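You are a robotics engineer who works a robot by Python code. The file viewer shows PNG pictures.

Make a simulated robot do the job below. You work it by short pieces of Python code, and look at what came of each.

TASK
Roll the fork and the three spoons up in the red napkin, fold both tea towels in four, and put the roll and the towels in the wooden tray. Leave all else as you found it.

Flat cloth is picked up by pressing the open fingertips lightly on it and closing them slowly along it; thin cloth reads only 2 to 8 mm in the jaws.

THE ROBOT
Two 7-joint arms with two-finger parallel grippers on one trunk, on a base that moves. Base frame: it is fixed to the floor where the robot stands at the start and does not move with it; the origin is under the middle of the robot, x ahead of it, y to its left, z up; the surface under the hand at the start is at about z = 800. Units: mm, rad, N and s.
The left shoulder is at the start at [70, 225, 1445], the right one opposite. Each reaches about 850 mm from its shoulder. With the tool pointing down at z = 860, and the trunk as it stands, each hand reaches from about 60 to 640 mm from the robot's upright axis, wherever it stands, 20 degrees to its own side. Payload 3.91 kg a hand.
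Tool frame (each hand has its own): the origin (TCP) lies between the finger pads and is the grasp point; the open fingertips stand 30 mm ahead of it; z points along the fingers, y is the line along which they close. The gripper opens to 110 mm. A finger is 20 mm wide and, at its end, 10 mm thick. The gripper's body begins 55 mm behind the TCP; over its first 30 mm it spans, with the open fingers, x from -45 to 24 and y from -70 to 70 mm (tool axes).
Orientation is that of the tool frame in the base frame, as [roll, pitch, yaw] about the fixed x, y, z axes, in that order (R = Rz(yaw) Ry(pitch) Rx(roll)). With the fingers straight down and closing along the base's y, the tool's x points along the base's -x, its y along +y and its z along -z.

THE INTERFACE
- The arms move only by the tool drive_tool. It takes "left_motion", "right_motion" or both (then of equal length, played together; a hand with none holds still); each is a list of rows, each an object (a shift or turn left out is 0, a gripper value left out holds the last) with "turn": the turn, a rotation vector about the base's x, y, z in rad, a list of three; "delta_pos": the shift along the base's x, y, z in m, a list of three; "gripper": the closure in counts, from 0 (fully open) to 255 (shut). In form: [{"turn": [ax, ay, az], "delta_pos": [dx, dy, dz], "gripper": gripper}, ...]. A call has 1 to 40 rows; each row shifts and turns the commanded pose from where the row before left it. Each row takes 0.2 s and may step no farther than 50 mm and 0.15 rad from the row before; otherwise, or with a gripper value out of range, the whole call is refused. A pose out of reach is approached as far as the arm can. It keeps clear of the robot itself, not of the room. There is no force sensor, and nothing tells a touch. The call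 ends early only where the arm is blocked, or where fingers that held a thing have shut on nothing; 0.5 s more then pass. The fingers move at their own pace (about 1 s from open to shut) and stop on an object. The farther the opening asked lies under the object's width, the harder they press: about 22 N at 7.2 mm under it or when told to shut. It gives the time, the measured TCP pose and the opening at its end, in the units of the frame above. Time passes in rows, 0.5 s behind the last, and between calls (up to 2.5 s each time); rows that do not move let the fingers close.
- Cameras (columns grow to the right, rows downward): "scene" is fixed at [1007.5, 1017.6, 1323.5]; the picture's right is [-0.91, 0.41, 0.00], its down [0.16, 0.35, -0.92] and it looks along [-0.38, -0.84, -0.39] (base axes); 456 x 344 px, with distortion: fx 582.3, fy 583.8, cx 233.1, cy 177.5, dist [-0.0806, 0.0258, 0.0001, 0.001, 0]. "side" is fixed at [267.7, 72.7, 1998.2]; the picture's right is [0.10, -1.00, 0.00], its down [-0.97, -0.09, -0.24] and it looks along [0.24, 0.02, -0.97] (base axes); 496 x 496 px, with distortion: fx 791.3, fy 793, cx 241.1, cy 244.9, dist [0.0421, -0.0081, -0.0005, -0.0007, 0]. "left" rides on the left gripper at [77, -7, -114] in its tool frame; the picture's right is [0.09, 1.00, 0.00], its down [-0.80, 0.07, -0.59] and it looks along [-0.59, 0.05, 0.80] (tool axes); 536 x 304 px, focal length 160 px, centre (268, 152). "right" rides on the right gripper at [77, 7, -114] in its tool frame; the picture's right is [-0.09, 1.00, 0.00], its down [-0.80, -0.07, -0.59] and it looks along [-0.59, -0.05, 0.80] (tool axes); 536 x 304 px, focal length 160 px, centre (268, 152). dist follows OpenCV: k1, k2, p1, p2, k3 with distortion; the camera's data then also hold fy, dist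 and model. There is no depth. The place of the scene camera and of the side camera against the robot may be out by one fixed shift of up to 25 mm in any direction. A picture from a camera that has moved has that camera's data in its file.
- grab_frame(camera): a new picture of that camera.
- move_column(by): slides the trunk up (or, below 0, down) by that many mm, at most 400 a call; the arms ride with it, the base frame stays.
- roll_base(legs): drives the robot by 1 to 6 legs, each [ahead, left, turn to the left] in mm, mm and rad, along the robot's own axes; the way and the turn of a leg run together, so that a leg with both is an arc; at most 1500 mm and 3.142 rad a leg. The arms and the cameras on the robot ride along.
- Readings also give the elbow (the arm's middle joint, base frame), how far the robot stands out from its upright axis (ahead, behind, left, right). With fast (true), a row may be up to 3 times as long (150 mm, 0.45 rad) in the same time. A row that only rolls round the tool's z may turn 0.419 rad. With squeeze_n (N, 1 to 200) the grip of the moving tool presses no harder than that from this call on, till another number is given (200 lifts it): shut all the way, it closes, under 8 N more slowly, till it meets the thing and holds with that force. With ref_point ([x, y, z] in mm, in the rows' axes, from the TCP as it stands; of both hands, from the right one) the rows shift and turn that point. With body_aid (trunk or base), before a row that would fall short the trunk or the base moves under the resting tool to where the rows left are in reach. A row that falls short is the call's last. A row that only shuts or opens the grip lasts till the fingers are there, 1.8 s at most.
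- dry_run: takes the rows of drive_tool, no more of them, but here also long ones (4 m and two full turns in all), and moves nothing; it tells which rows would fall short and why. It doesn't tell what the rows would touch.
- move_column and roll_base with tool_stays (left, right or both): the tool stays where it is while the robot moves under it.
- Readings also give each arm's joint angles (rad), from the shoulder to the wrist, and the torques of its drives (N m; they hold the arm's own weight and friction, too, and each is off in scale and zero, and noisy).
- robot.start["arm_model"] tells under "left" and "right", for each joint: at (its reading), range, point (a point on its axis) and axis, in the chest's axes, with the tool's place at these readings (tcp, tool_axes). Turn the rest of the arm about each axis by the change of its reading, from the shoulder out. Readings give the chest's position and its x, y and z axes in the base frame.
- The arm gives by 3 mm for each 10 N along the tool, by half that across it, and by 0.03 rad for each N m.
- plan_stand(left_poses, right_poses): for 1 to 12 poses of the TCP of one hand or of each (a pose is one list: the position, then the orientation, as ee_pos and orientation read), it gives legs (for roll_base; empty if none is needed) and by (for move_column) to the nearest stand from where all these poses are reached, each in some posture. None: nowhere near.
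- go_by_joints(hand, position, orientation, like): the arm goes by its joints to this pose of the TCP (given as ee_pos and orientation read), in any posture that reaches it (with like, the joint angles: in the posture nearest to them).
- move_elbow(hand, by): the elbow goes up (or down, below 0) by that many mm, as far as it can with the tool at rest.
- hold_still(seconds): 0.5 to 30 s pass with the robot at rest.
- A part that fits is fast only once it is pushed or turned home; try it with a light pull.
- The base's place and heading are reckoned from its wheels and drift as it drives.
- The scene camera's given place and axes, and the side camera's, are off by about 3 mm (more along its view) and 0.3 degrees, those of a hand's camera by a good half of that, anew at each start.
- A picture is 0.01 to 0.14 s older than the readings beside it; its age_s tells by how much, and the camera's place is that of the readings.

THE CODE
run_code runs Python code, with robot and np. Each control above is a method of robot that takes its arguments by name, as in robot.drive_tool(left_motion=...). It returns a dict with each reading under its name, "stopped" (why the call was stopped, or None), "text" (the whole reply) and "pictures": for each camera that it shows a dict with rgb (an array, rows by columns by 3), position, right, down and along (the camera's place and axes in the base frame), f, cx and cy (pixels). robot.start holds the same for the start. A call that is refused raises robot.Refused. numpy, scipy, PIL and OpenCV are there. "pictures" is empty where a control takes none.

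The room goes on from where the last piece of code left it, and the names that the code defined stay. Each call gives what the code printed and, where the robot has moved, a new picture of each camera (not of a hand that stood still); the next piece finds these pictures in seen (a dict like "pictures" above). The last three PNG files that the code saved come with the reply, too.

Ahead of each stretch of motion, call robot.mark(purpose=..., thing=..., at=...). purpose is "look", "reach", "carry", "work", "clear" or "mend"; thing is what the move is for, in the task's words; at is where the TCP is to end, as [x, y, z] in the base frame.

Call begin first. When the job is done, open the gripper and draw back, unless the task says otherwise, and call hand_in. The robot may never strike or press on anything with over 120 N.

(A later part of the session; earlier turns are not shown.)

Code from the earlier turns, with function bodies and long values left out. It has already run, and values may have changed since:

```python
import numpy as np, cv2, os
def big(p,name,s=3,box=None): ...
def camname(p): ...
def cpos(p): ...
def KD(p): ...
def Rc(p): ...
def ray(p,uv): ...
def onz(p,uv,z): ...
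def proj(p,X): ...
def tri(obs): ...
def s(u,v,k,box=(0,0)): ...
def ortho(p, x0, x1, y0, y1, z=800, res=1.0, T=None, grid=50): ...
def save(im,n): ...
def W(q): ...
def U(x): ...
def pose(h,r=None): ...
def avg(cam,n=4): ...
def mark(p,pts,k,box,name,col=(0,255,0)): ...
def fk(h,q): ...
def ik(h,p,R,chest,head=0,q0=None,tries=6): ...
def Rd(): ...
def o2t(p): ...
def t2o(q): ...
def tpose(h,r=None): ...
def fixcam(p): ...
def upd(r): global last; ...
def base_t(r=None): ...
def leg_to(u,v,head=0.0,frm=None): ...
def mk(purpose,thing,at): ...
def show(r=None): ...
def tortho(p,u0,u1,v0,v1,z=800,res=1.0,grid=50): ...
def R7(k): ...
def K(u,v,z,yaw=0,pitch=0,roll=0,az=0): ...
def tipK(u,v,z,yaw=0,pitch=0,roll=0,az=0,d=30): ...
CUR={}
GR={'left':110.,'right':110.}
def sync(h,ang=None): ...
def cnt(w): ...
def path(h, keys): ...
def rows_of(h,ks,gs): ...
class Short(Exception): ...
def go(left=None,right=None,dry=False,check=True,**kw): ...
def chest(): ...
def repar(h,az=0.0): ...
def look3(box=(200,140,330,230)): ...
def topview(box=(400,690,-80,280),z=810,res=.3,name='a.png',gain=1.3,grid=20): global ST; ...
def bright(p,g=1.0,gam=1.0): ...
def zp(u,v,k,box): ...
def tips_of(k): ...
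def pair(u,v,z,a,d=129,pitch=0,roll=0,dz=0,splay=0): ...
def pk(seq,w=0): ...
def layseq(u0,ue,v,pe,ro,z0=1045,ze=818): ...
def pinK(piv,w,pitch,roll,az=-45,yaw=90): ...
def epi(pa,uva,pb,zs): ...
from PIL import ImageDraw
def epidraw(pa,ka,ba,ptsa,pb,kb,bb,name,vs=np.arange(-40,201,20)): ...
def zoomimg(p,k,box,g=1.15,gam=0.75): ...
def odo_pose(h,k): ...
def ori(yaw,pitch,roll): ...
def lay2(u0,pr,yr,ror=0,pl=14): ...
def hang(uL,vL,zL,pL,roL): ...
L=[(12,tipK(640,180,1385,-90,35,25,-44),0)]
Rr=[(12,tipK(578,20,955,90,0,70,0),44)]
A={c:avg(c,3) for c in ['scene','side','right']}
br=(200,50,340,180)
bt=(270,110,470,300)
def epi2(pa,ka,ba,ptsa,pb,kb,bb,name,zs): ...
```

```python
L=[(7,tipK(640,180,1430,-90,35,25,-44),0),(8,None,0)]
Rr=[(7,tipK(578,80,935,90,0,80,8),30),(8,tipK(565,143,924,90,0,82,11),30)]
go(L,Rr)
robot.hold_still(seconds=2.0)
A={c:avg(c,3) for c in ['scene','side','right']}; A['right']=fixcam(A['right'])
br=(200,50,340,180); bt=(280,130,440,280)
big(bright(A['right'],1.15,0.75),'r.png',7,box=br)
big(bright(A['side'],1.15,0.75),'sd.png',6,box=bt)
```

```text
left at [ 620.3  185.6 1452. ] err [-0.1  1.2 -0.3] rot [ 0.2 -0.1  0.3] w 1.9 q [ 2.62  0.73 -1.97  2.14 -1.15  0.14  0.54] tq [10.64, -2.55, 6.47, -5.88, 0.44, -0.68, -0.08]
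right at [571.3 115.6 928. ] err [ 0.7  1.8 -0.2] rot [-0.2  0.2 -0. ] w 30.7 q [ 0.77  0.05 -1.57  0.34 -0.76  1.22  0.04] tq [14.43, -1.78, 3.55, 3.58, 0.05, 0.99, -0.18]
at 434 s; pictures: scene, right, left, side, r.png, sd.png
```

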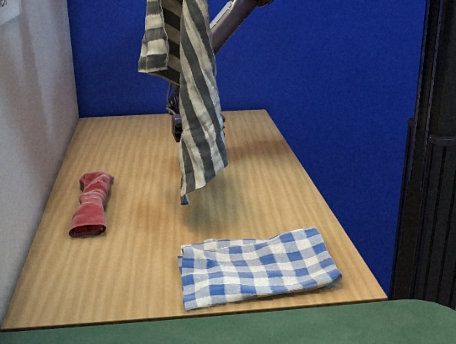

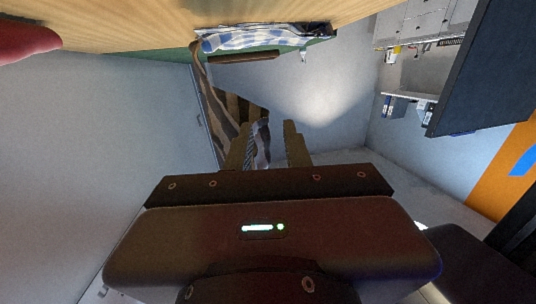

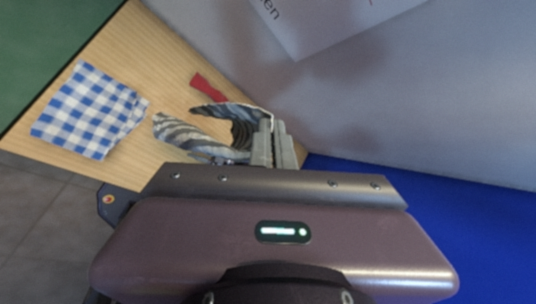

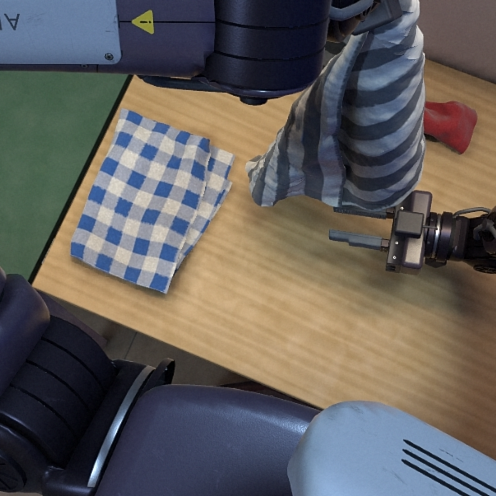

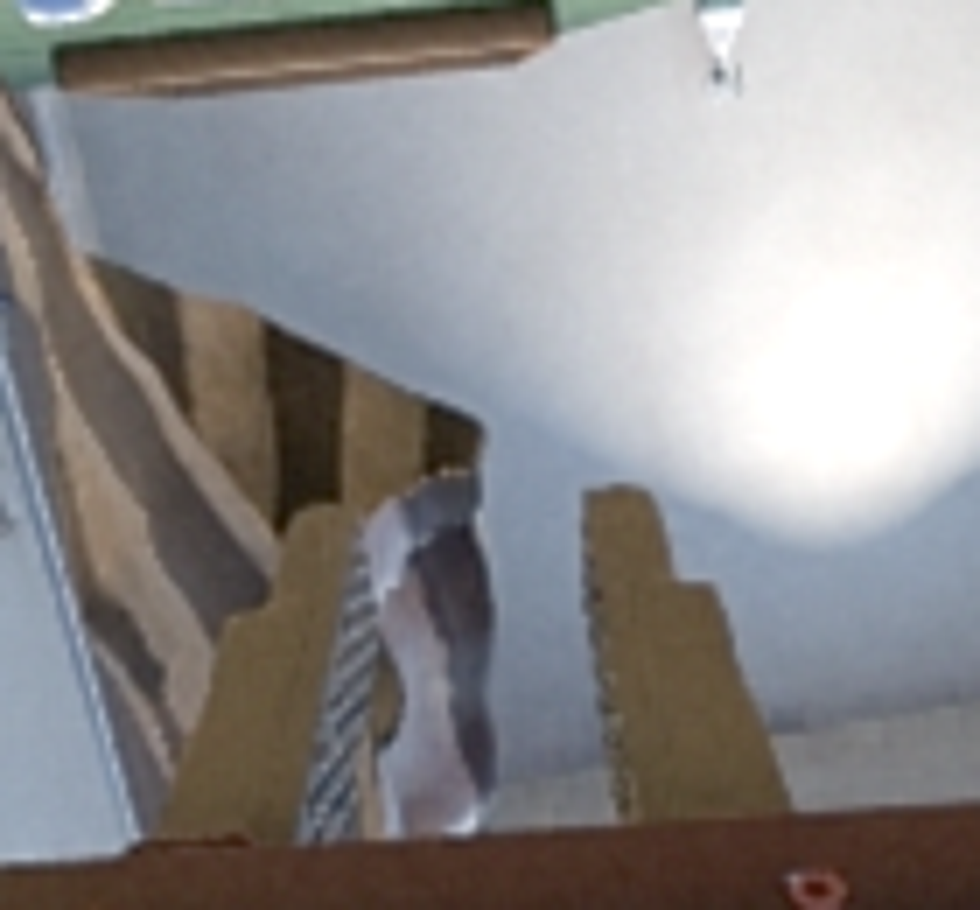

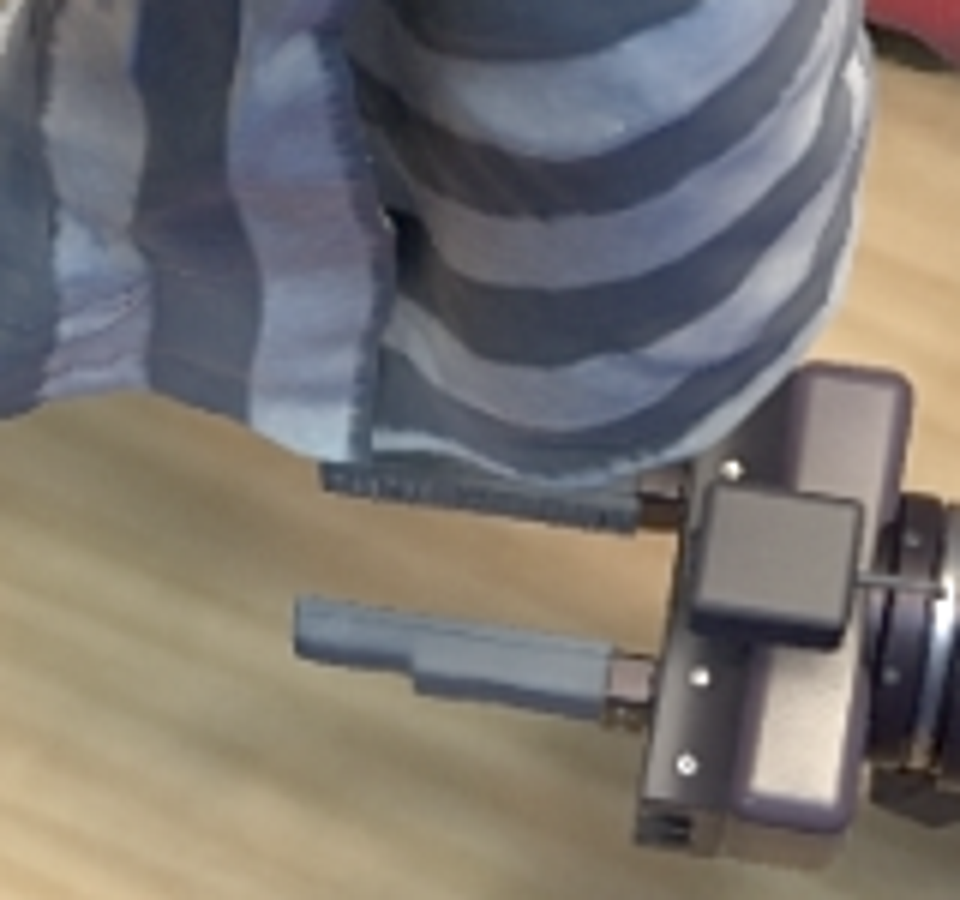

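```python
for n,a,b in [('A',(372,640),(367,463)),('A2',(365,530),(367,463)),('b2',(440,475),(248,420)),('b2 alt',(400,492),(248,420)),('far tip',(358,508),(322,488)),('near tip',(585,492),(298,640))]:
    X,e=tri([(A['right'],s(*a,7,br)),(A['side'],s(*b,6,bt))]); print(n,U(X).round(0),np.round(e,1).tolist())
k=CUR['right']; Rk=R7(k); tk=tips_of(k); print((tk-15*Rk[:,1]+10*Rk[:,0]).round(0),(tk+15*Rk[:,1]+10*Rk[:,0]).round(0))
epi2(A['side'],6,bt,{'A':(367,463),'b2':(248,420),'b3':(148,392),'in':(385,435),'edge':(392,260)},A['right'],7,br,'e.png',list(range(920,1001,10)))
```

```text
A [584. 138. 931.] [[-1.1, 0.6], [-0.4, 0.8]]
A2 [586. 138. 916.] [[-4.0, 2.1], [-1.2, 2.8]]
b2 [578. 167. 920.] [[-8.4, 4.0], [-2.5, 6.9]]
b2 alt [581. 167. 921.] [[-5.5, 2.7], [-1.8, 4.6]]
far tip [582. 145. 914.] [[0.4, -0.2], [0.1, -0.2]]
near tip [548. 138. 913.] [[3.4, -1.3], [0.6, -2.4]]
[580. 144. 914.] [551. 139. 914.]
A red [[589.0, 137.0, 920.0], [563.0, 138.0, 1000.0]]
b2 lime [[589.0, 167.0, 920.0], [562.0, 166.0, 1000.0]]
b3 cyan [[586.0, 192.0, 920.0], [560.0, 188.0, 1000.0]]
in yellow [[597.0, 136.0, 920.0], [571.0, 137.0, 1000.0]]
edge magenta [[639.0, 150.0, 920.0], [609.0, 149.0, 1000.0]]
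at 434 s; pictures: e.png
```

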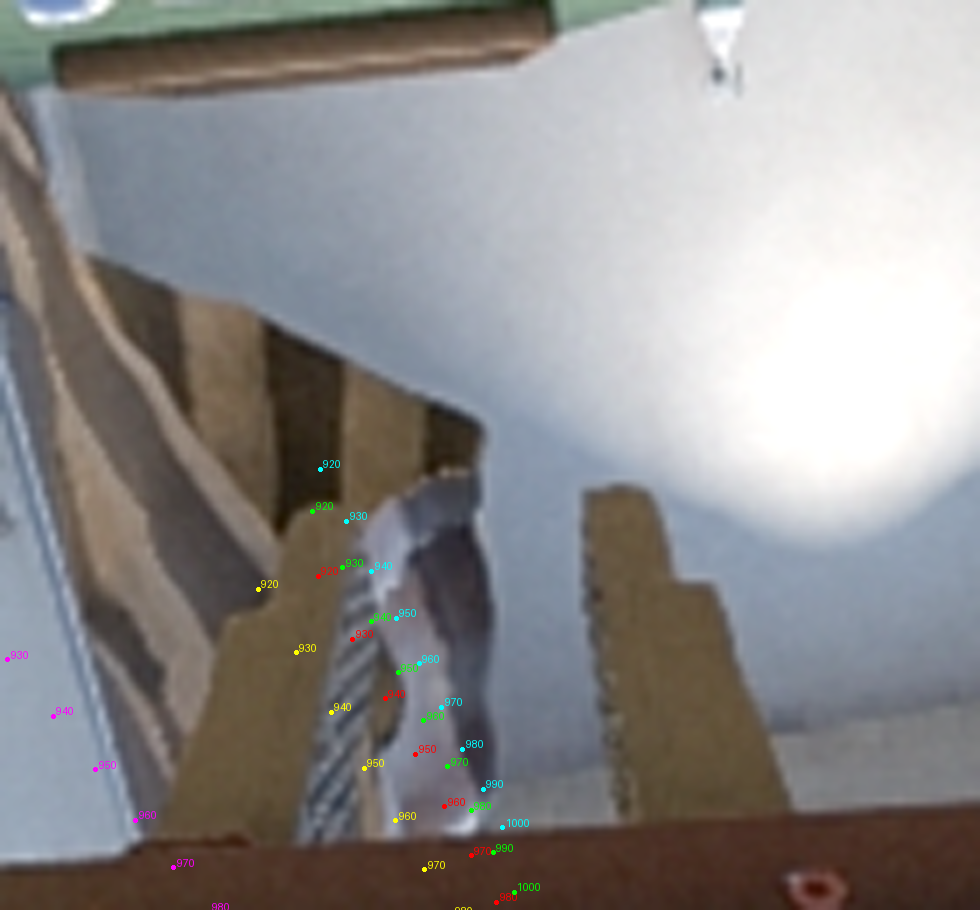

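```python
L=[(4,None,0),(9,tipK(640,180,1425,-90,22,-15,-40),0)]
Rr=[(4,tipK(566,80,918,90,0,80,8),30),(9,tipK(560,20,930,90,0,76,5),40)]
mk('mend','grey tea towel corner',(563,-9,937))
try:
    go(L,Rr)
    robot.hold_still(seconds=5.0)
    A={c:avg(c,3) for c in ['scene','side','right','left']}; A['right']=fixcam(A['right'])
    br=(190,20,340,180); bt=(240,100,470,300)
    big(bright(A['right'],1.15,0.75),'r.png',6,box=br)
    big(bright(A['side'],1.15,0.75),'sd.png',5,box=bt)
    big(bright(A['left'],1.15,0.75),'l.png',6,box=(130,60,310,190))
except Short as e: print(e)
```

```text
left at [ 636.6  193.1 1450.8] err [ 0.6  0.4 -1.1] rot [ 0.3 -0.1 -0.1] w 1.9 q [ 2.43  0.72 -1.96  1.68 -1.18  0.77  0.5 ] tq [13.77, -2.2, 7.98, -4.71, 0.76, 0.06, -0.07]
right at [563.2  -6.1 938.2] err [0.6 2.9 0.9] rot [-0.2  0.1 -0.1] w 39.6 q [ 0.63  0.49 -1.18  0.8  -1.03  0.88 -0.15] tq [13.04, 2.73, 5.72, 5.87, -0.22, 0.89, -0.07]
at 444 s; pictures: scene, right, left, side, r.png, sd.png, l.png
```

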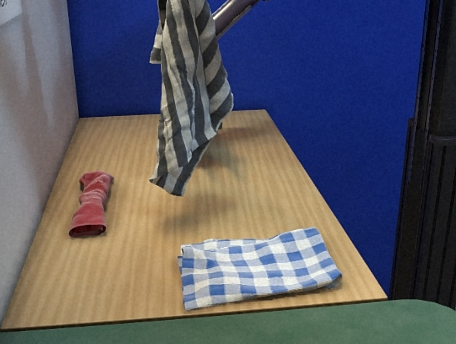

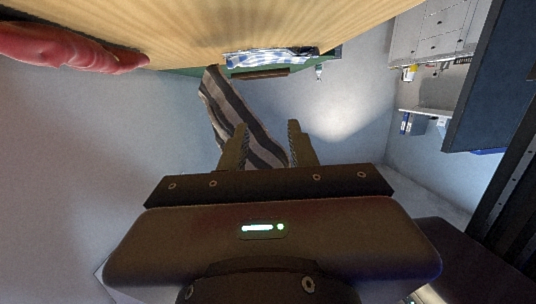

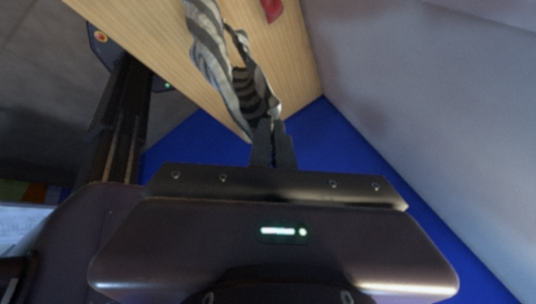

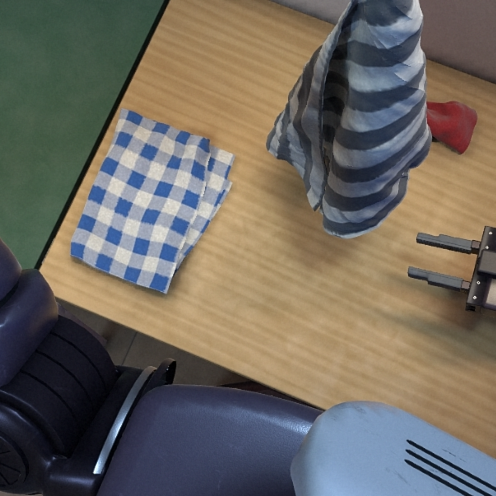

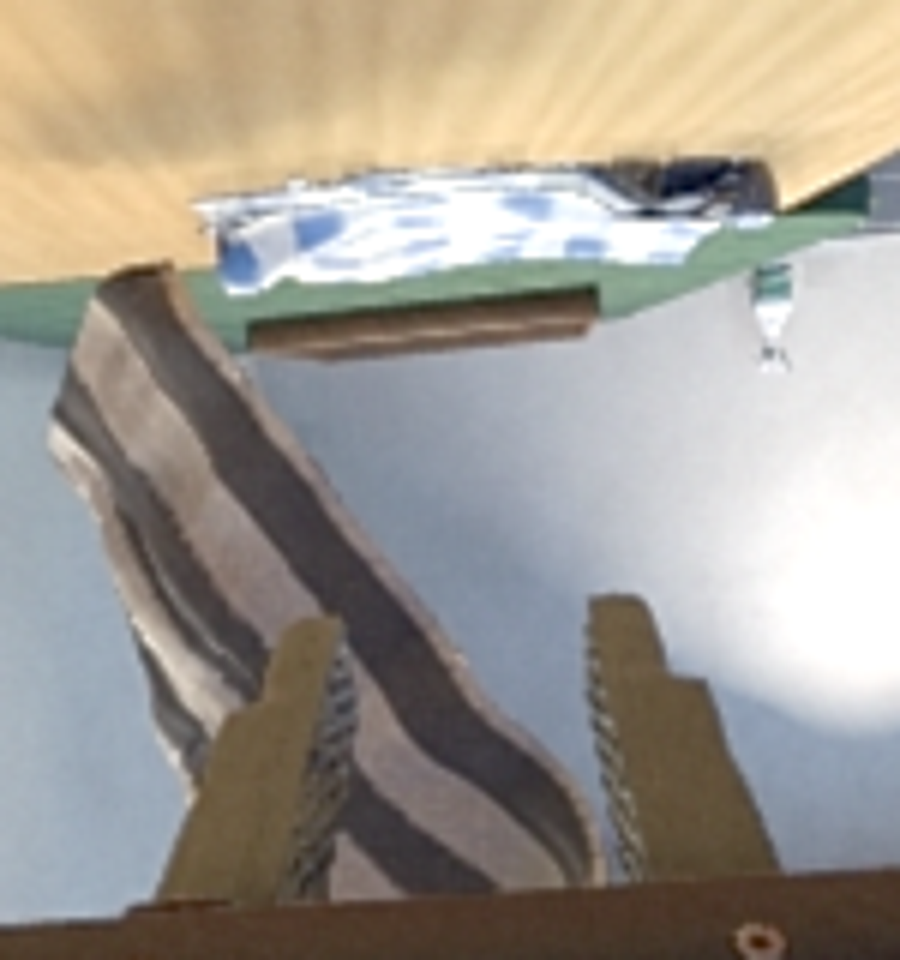

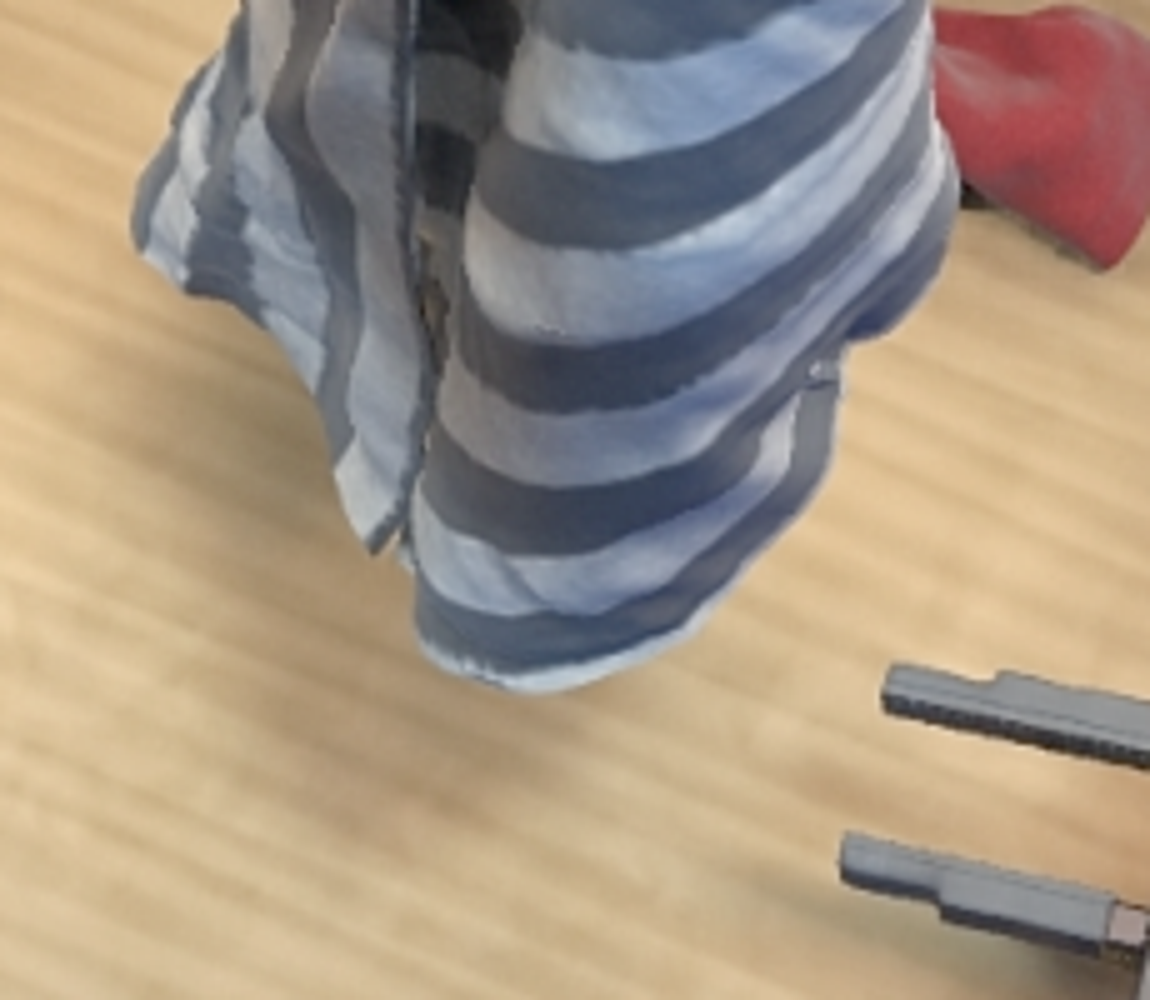

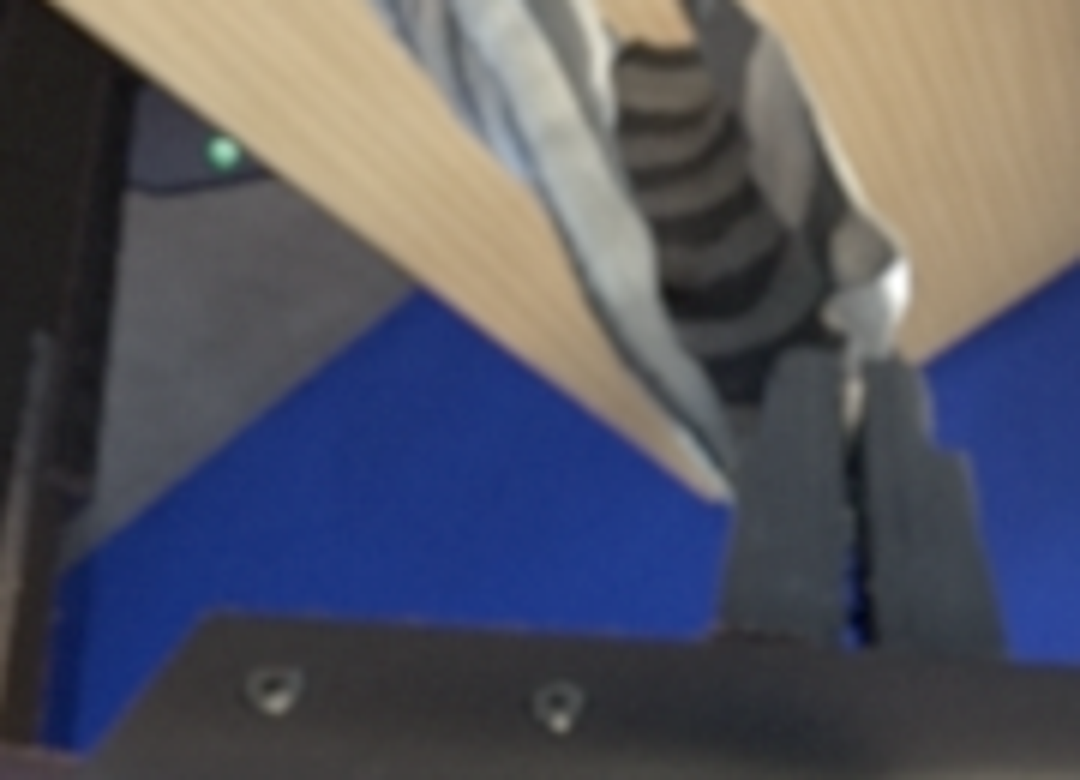

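```python
done=False
for a in [(640,180,1410,-90,12,50,-52),(650,180,1410,-90,20,48,-52),(660,180,1400,-90,25,45,-50)]:
    try:
        go(left=[(14,tipK(*a),0)]); done=True; print(a); break
    except Short as e: print(e)
if done:
    robot.hold_still(seconds=5.0)
    A={c:avg(c,3) for c in ['scene','side','right','left']}; A['right']=fixcam(A['right'])
    br=(190,20,340,180); bt=(240,100,470,300)
    big(bright(A['right'],1.15,0.75),'r.png',6,box=br)
    big(bright(A['side'],1.15,0.75),'sd.png',5,box=bt)
    big(bright(A['scene'],1.15,0.75),'sc.png',4,box=(90,0,290,230))
```

```text
left at [ 618.8  170.7 1428.2] err [ 0.4 -0.4 -0.7] rot [0.1 0.  0.1] w 1.9 q [ 2.72  0.19 -2.1   2.08 -1.32  0.11  0.65] tq [10.62, 3.33, 3.91, -6.16, -0.77, -0.68, -0.17]
(640, 180, 1410, -90, 12, 50, -52)
at 453 s; pictures: scene, left, side, r.png, sd.png, sc.png
```

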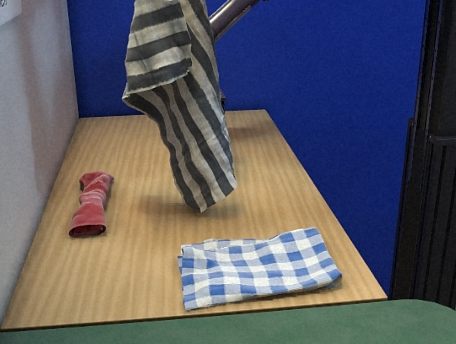

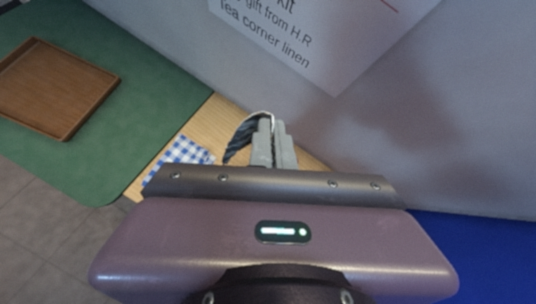

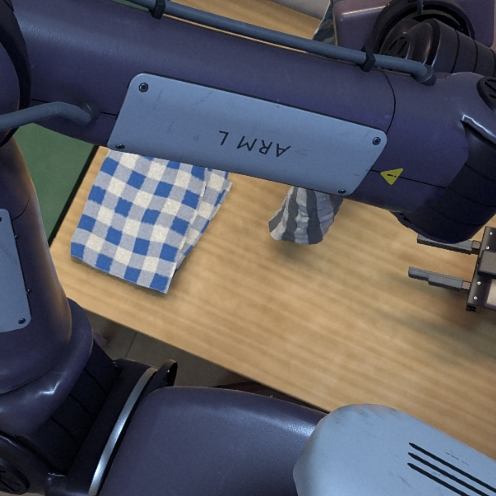

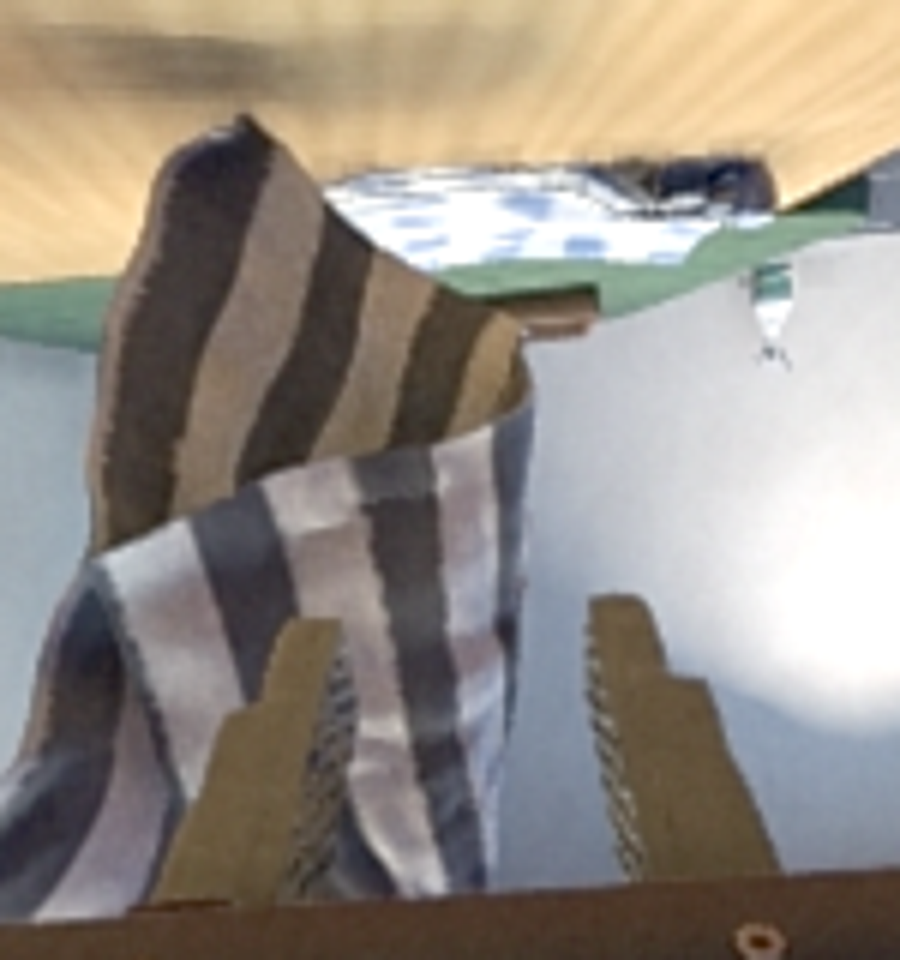

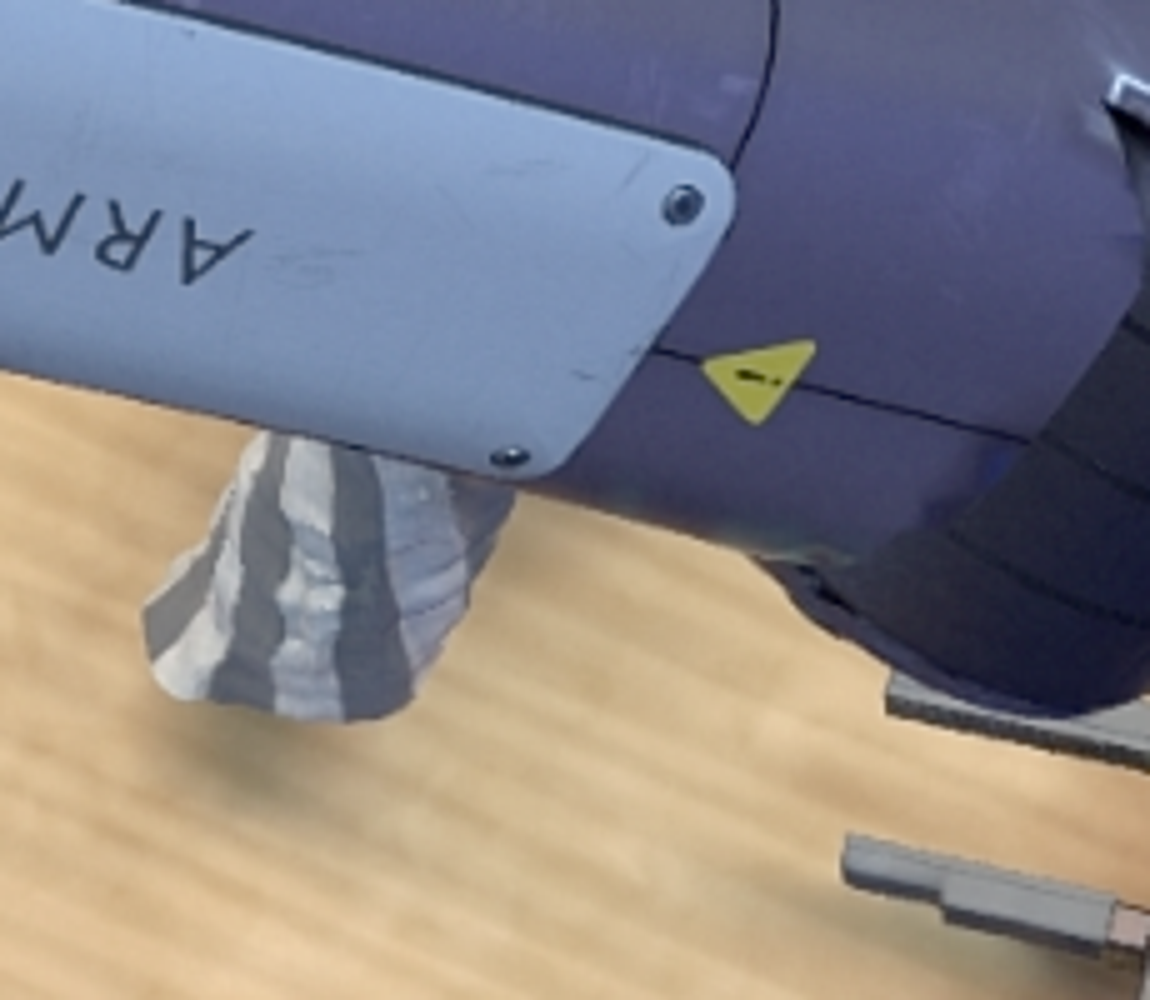

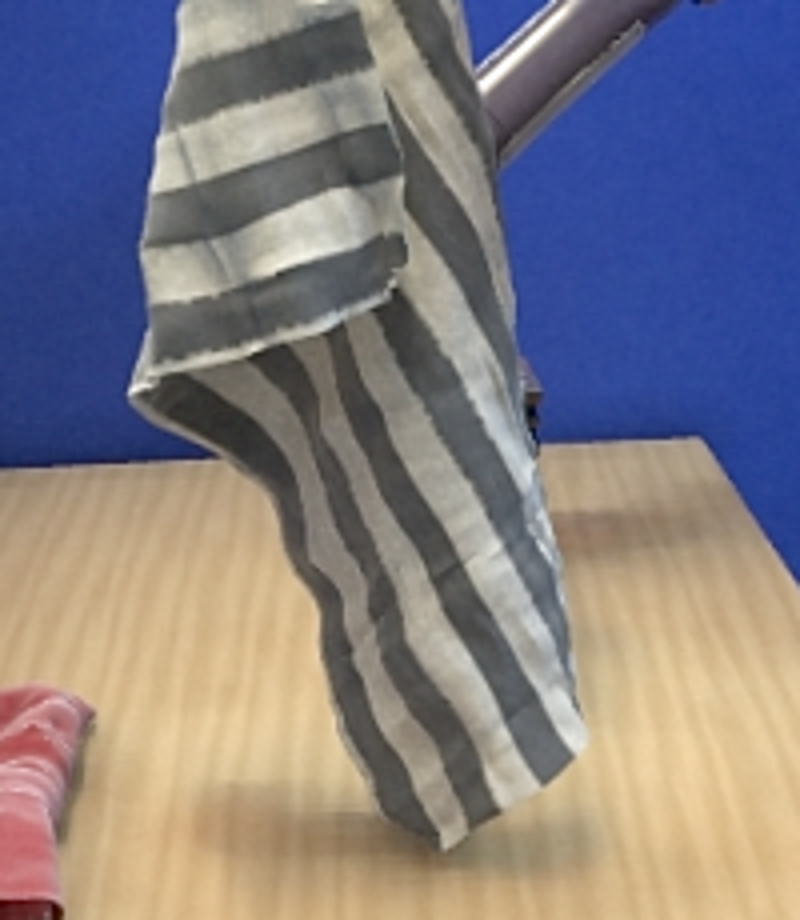

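```python
TR1=fixcam(avg('left',8))
go(left=[(12,tipK(640,180,1415,-90,12,50,-108),0)])
robot.hold_still(seconds=5.0)
A={c:avg(c,3) for c in ['scene','side','right','left']}; A['right']=fixcam(A['right'])
br=(190,20,340,180); bt=(240,100,470,300)
big(bright(A['right'],1.15,0.75),'r.png',6,box=br)
big(bright(A['side'],1.15,0.75),'sd.png',5,box=bt)
big(bright(A['scene'],1.15,0.75),'sc.png',4,box=(90,0,290,230))
```

```text
left at [ 620.1  193.3 1434.1] err [-0.5  0.4  0.2] rot [ 0.2 -0.1  0.3] w 1.9 q [ 2.55  1.06 -2.03  2.26 -0.88  0.05 -0.65] tq [9.34, -4.7, 7.61, -5.37, 1.32, -0.62, -0.12]
at 461 s; pictures: scene, left, side, r.png, sd.png, sc.png
```

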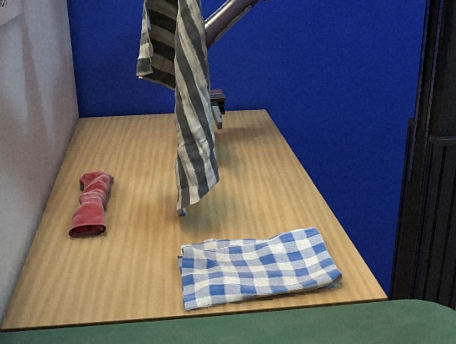

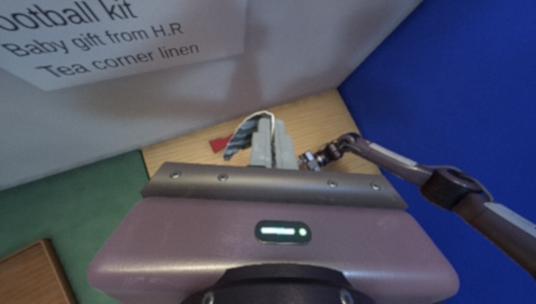

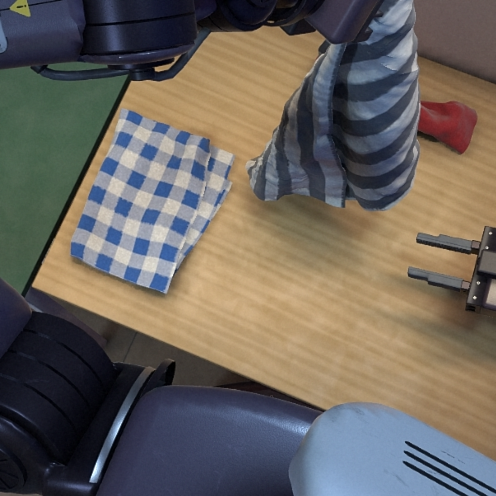

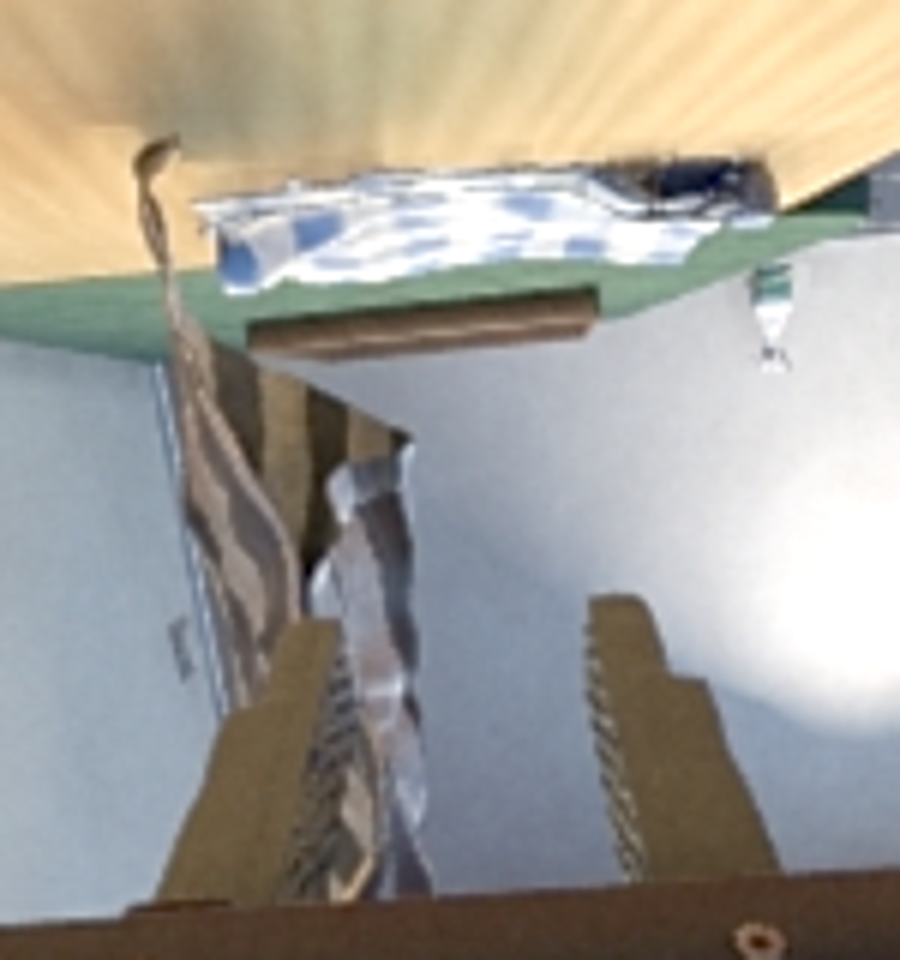

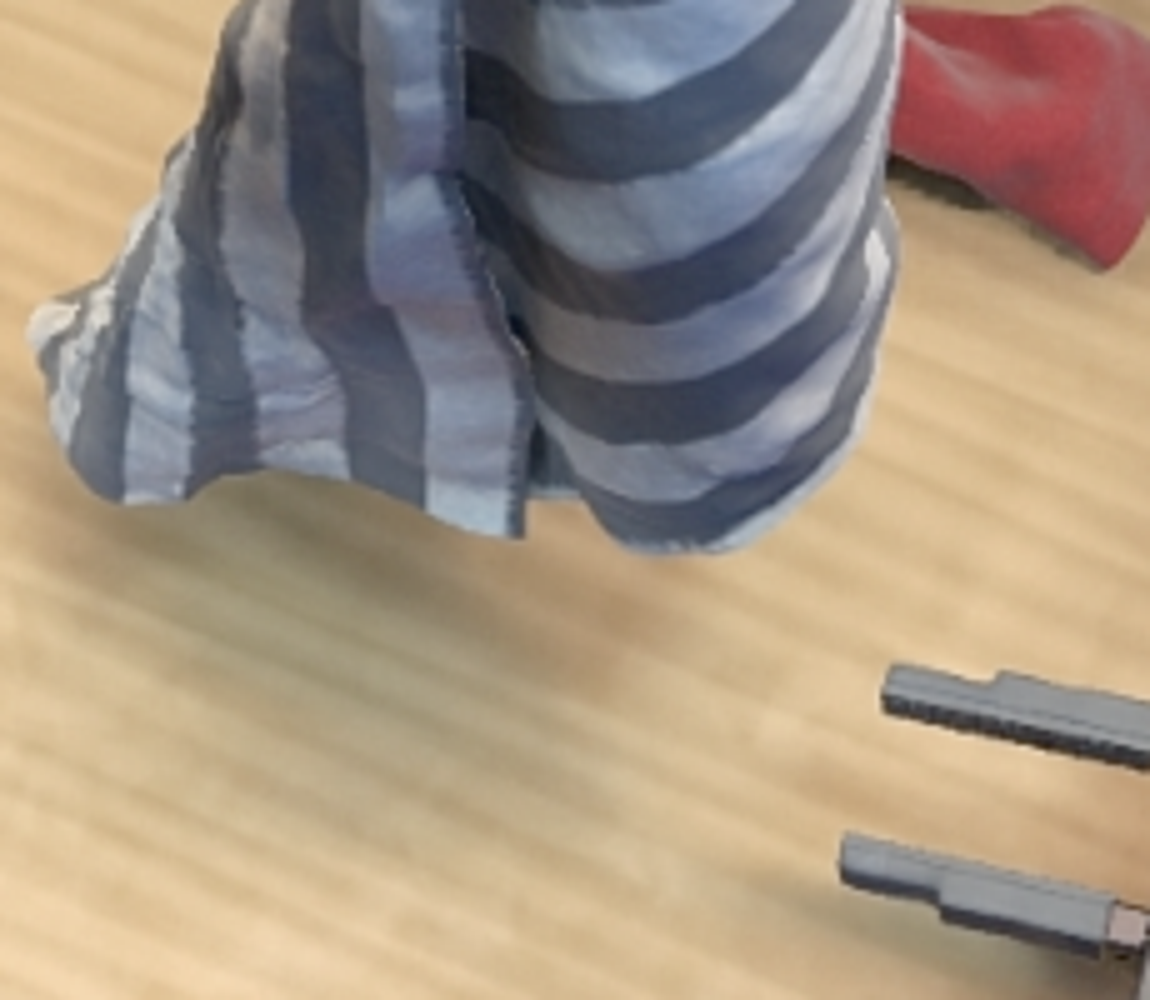

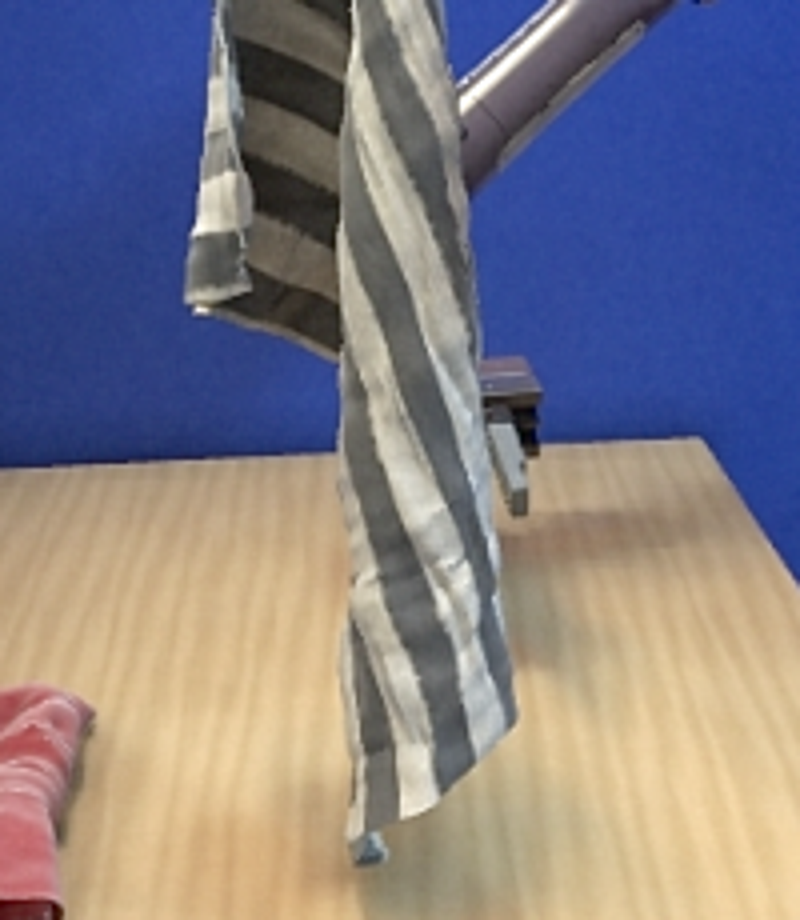

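```python
epi2(A['side'],5,bt,{'A':(523,538),'b2':(425,513),'b3':(352,480),'in':(530,495),'in2':(580,497),'lobe':(680,553)},A['right'],10,(205,55,285,175),'e.png',list(range(900,1021,10)))
```

```text
A red [[597.0, 132.0, 900.0], [558.0, 134.0, 1020.0]]
b2 lime [[594.0, 161.0, 900.0], [554.0, 160.0, 1020.0]]
b3 cyan [[595.0, 185.0, 900.0], [556.0, 180.0, 1020.0]]
in yellow [[610.0, 135.0, 900.0], [569.0, 136.0, 1020.0]]
in2 magenta [[615.0, 121.0, 900.0], [574.0, 124.0, 1020.0]]
lobe orange [[610.0, 89.0, 900.0], [569.0, 95.0, 1020.0]]
at 461 s; pictures: e.png
```

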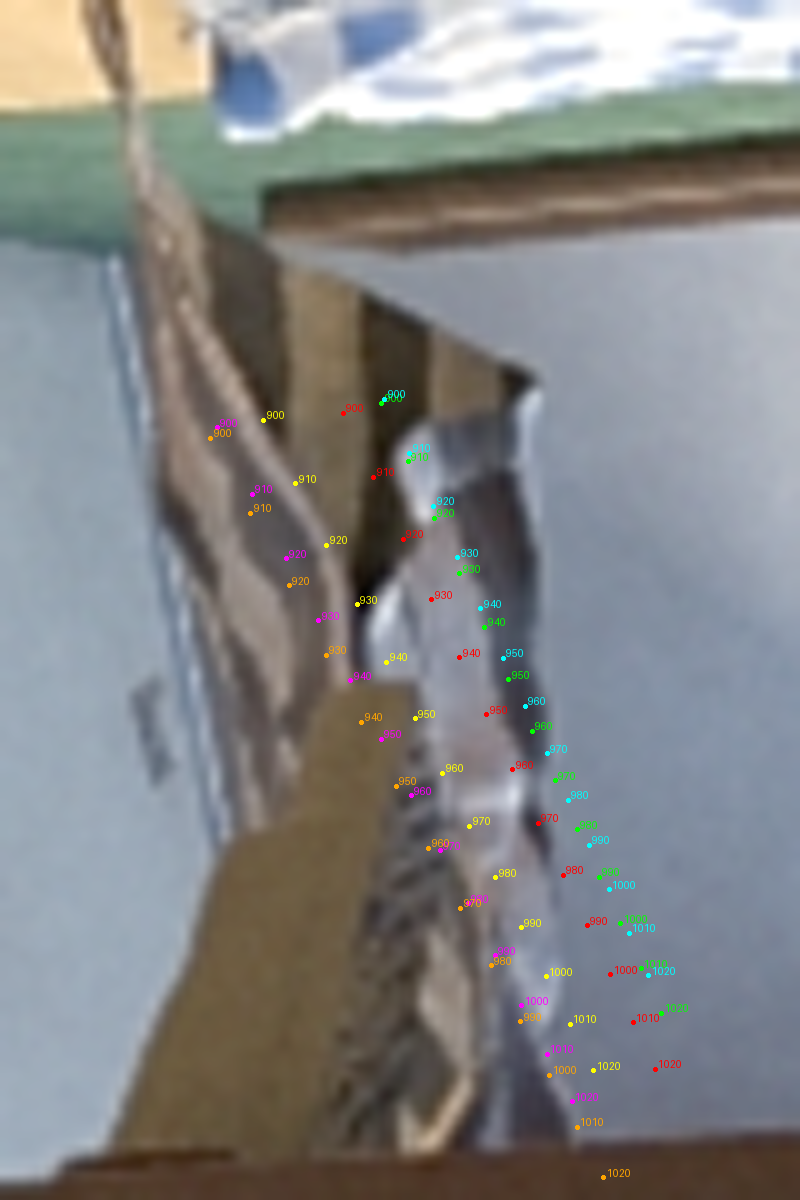

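```python
print(CUR,GR)
A={c:avg(c,3) for c in ['scene','side','left','right']}
big(A['scene'],'a.png',2); big(A['right'],'b.png',2); big(A['side'],'c.png',2)
```

```text
{'left': array([ 620.55,  192.88, 1433.86,  -90.  ,   12.  ,   50.  , -108.  ]), 'right': array([562.54,  -9.  , 937.26,  90.  ,   0.  ,  76.  ,   5.  ])} {'left': 0, 'right': 40}
at 461 s; pictures: a.png, b.png, c.png
```

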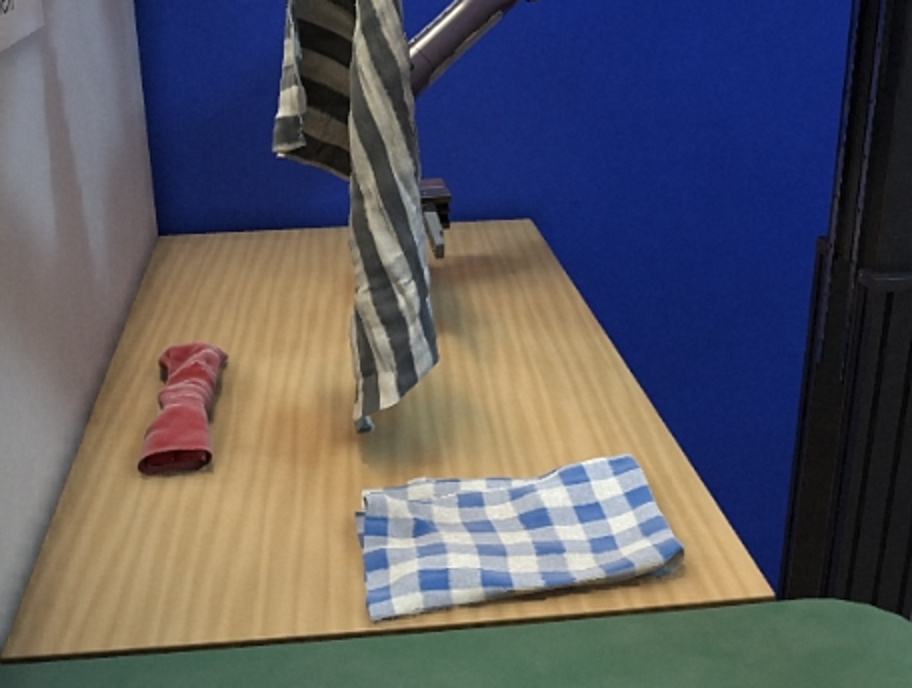

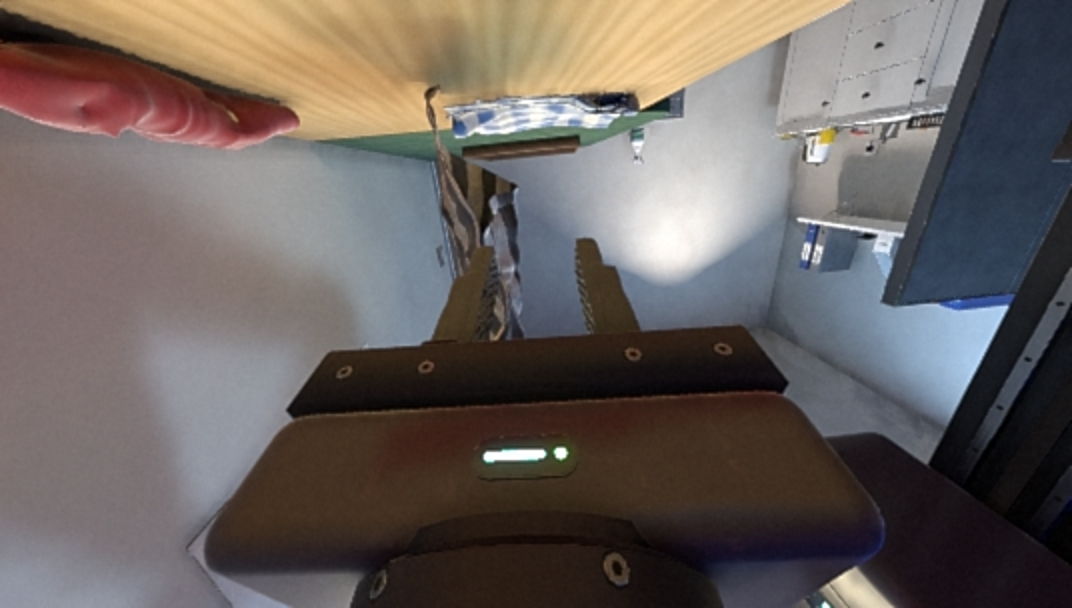

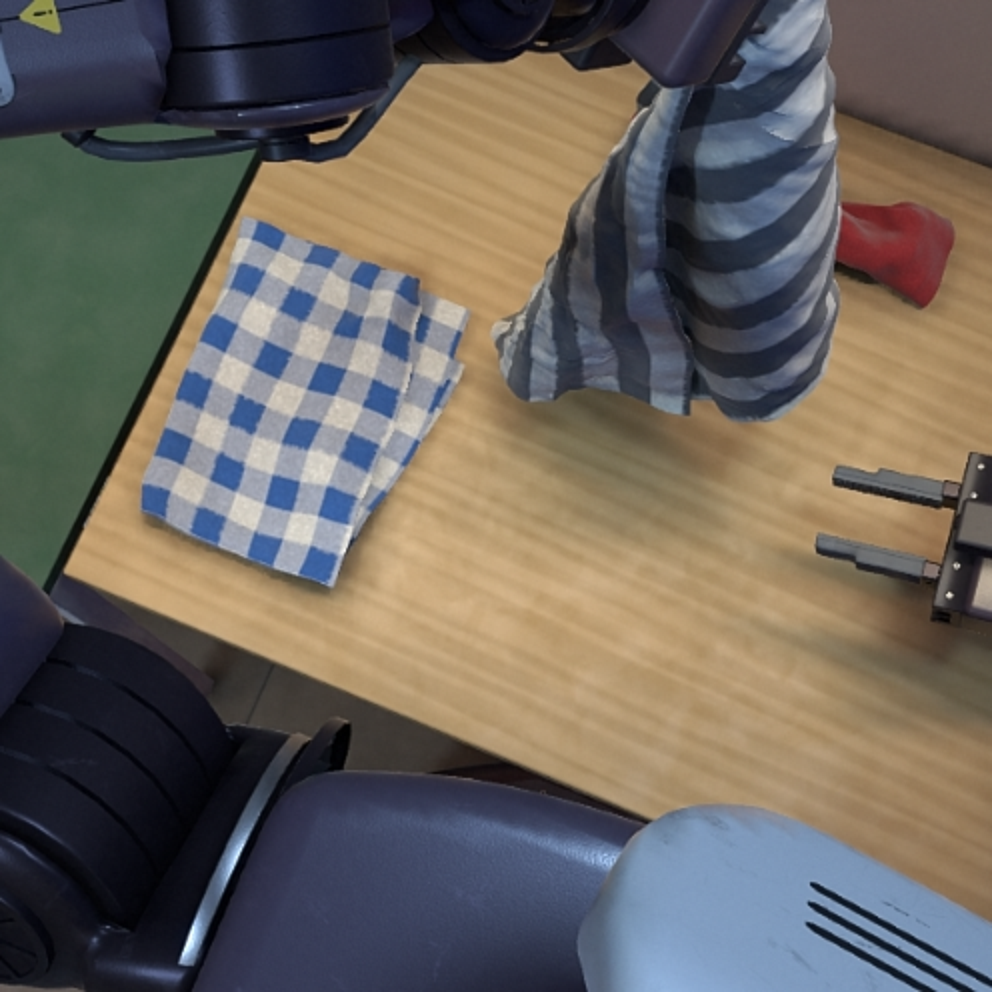

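```python
big(bright(A['right'],1.3,0.8),'a.png',8,box=(195,30,315,180))
big(bright(A['side'],1.2,0.9),'b.png',5,box=(240,100,460,300))
big(bright(A['scene'],1.2,0.9),'c.png',6,box=(130,40,250,230))
```

```text
at 461 s; pictures: a.png, b.png, c.png
```

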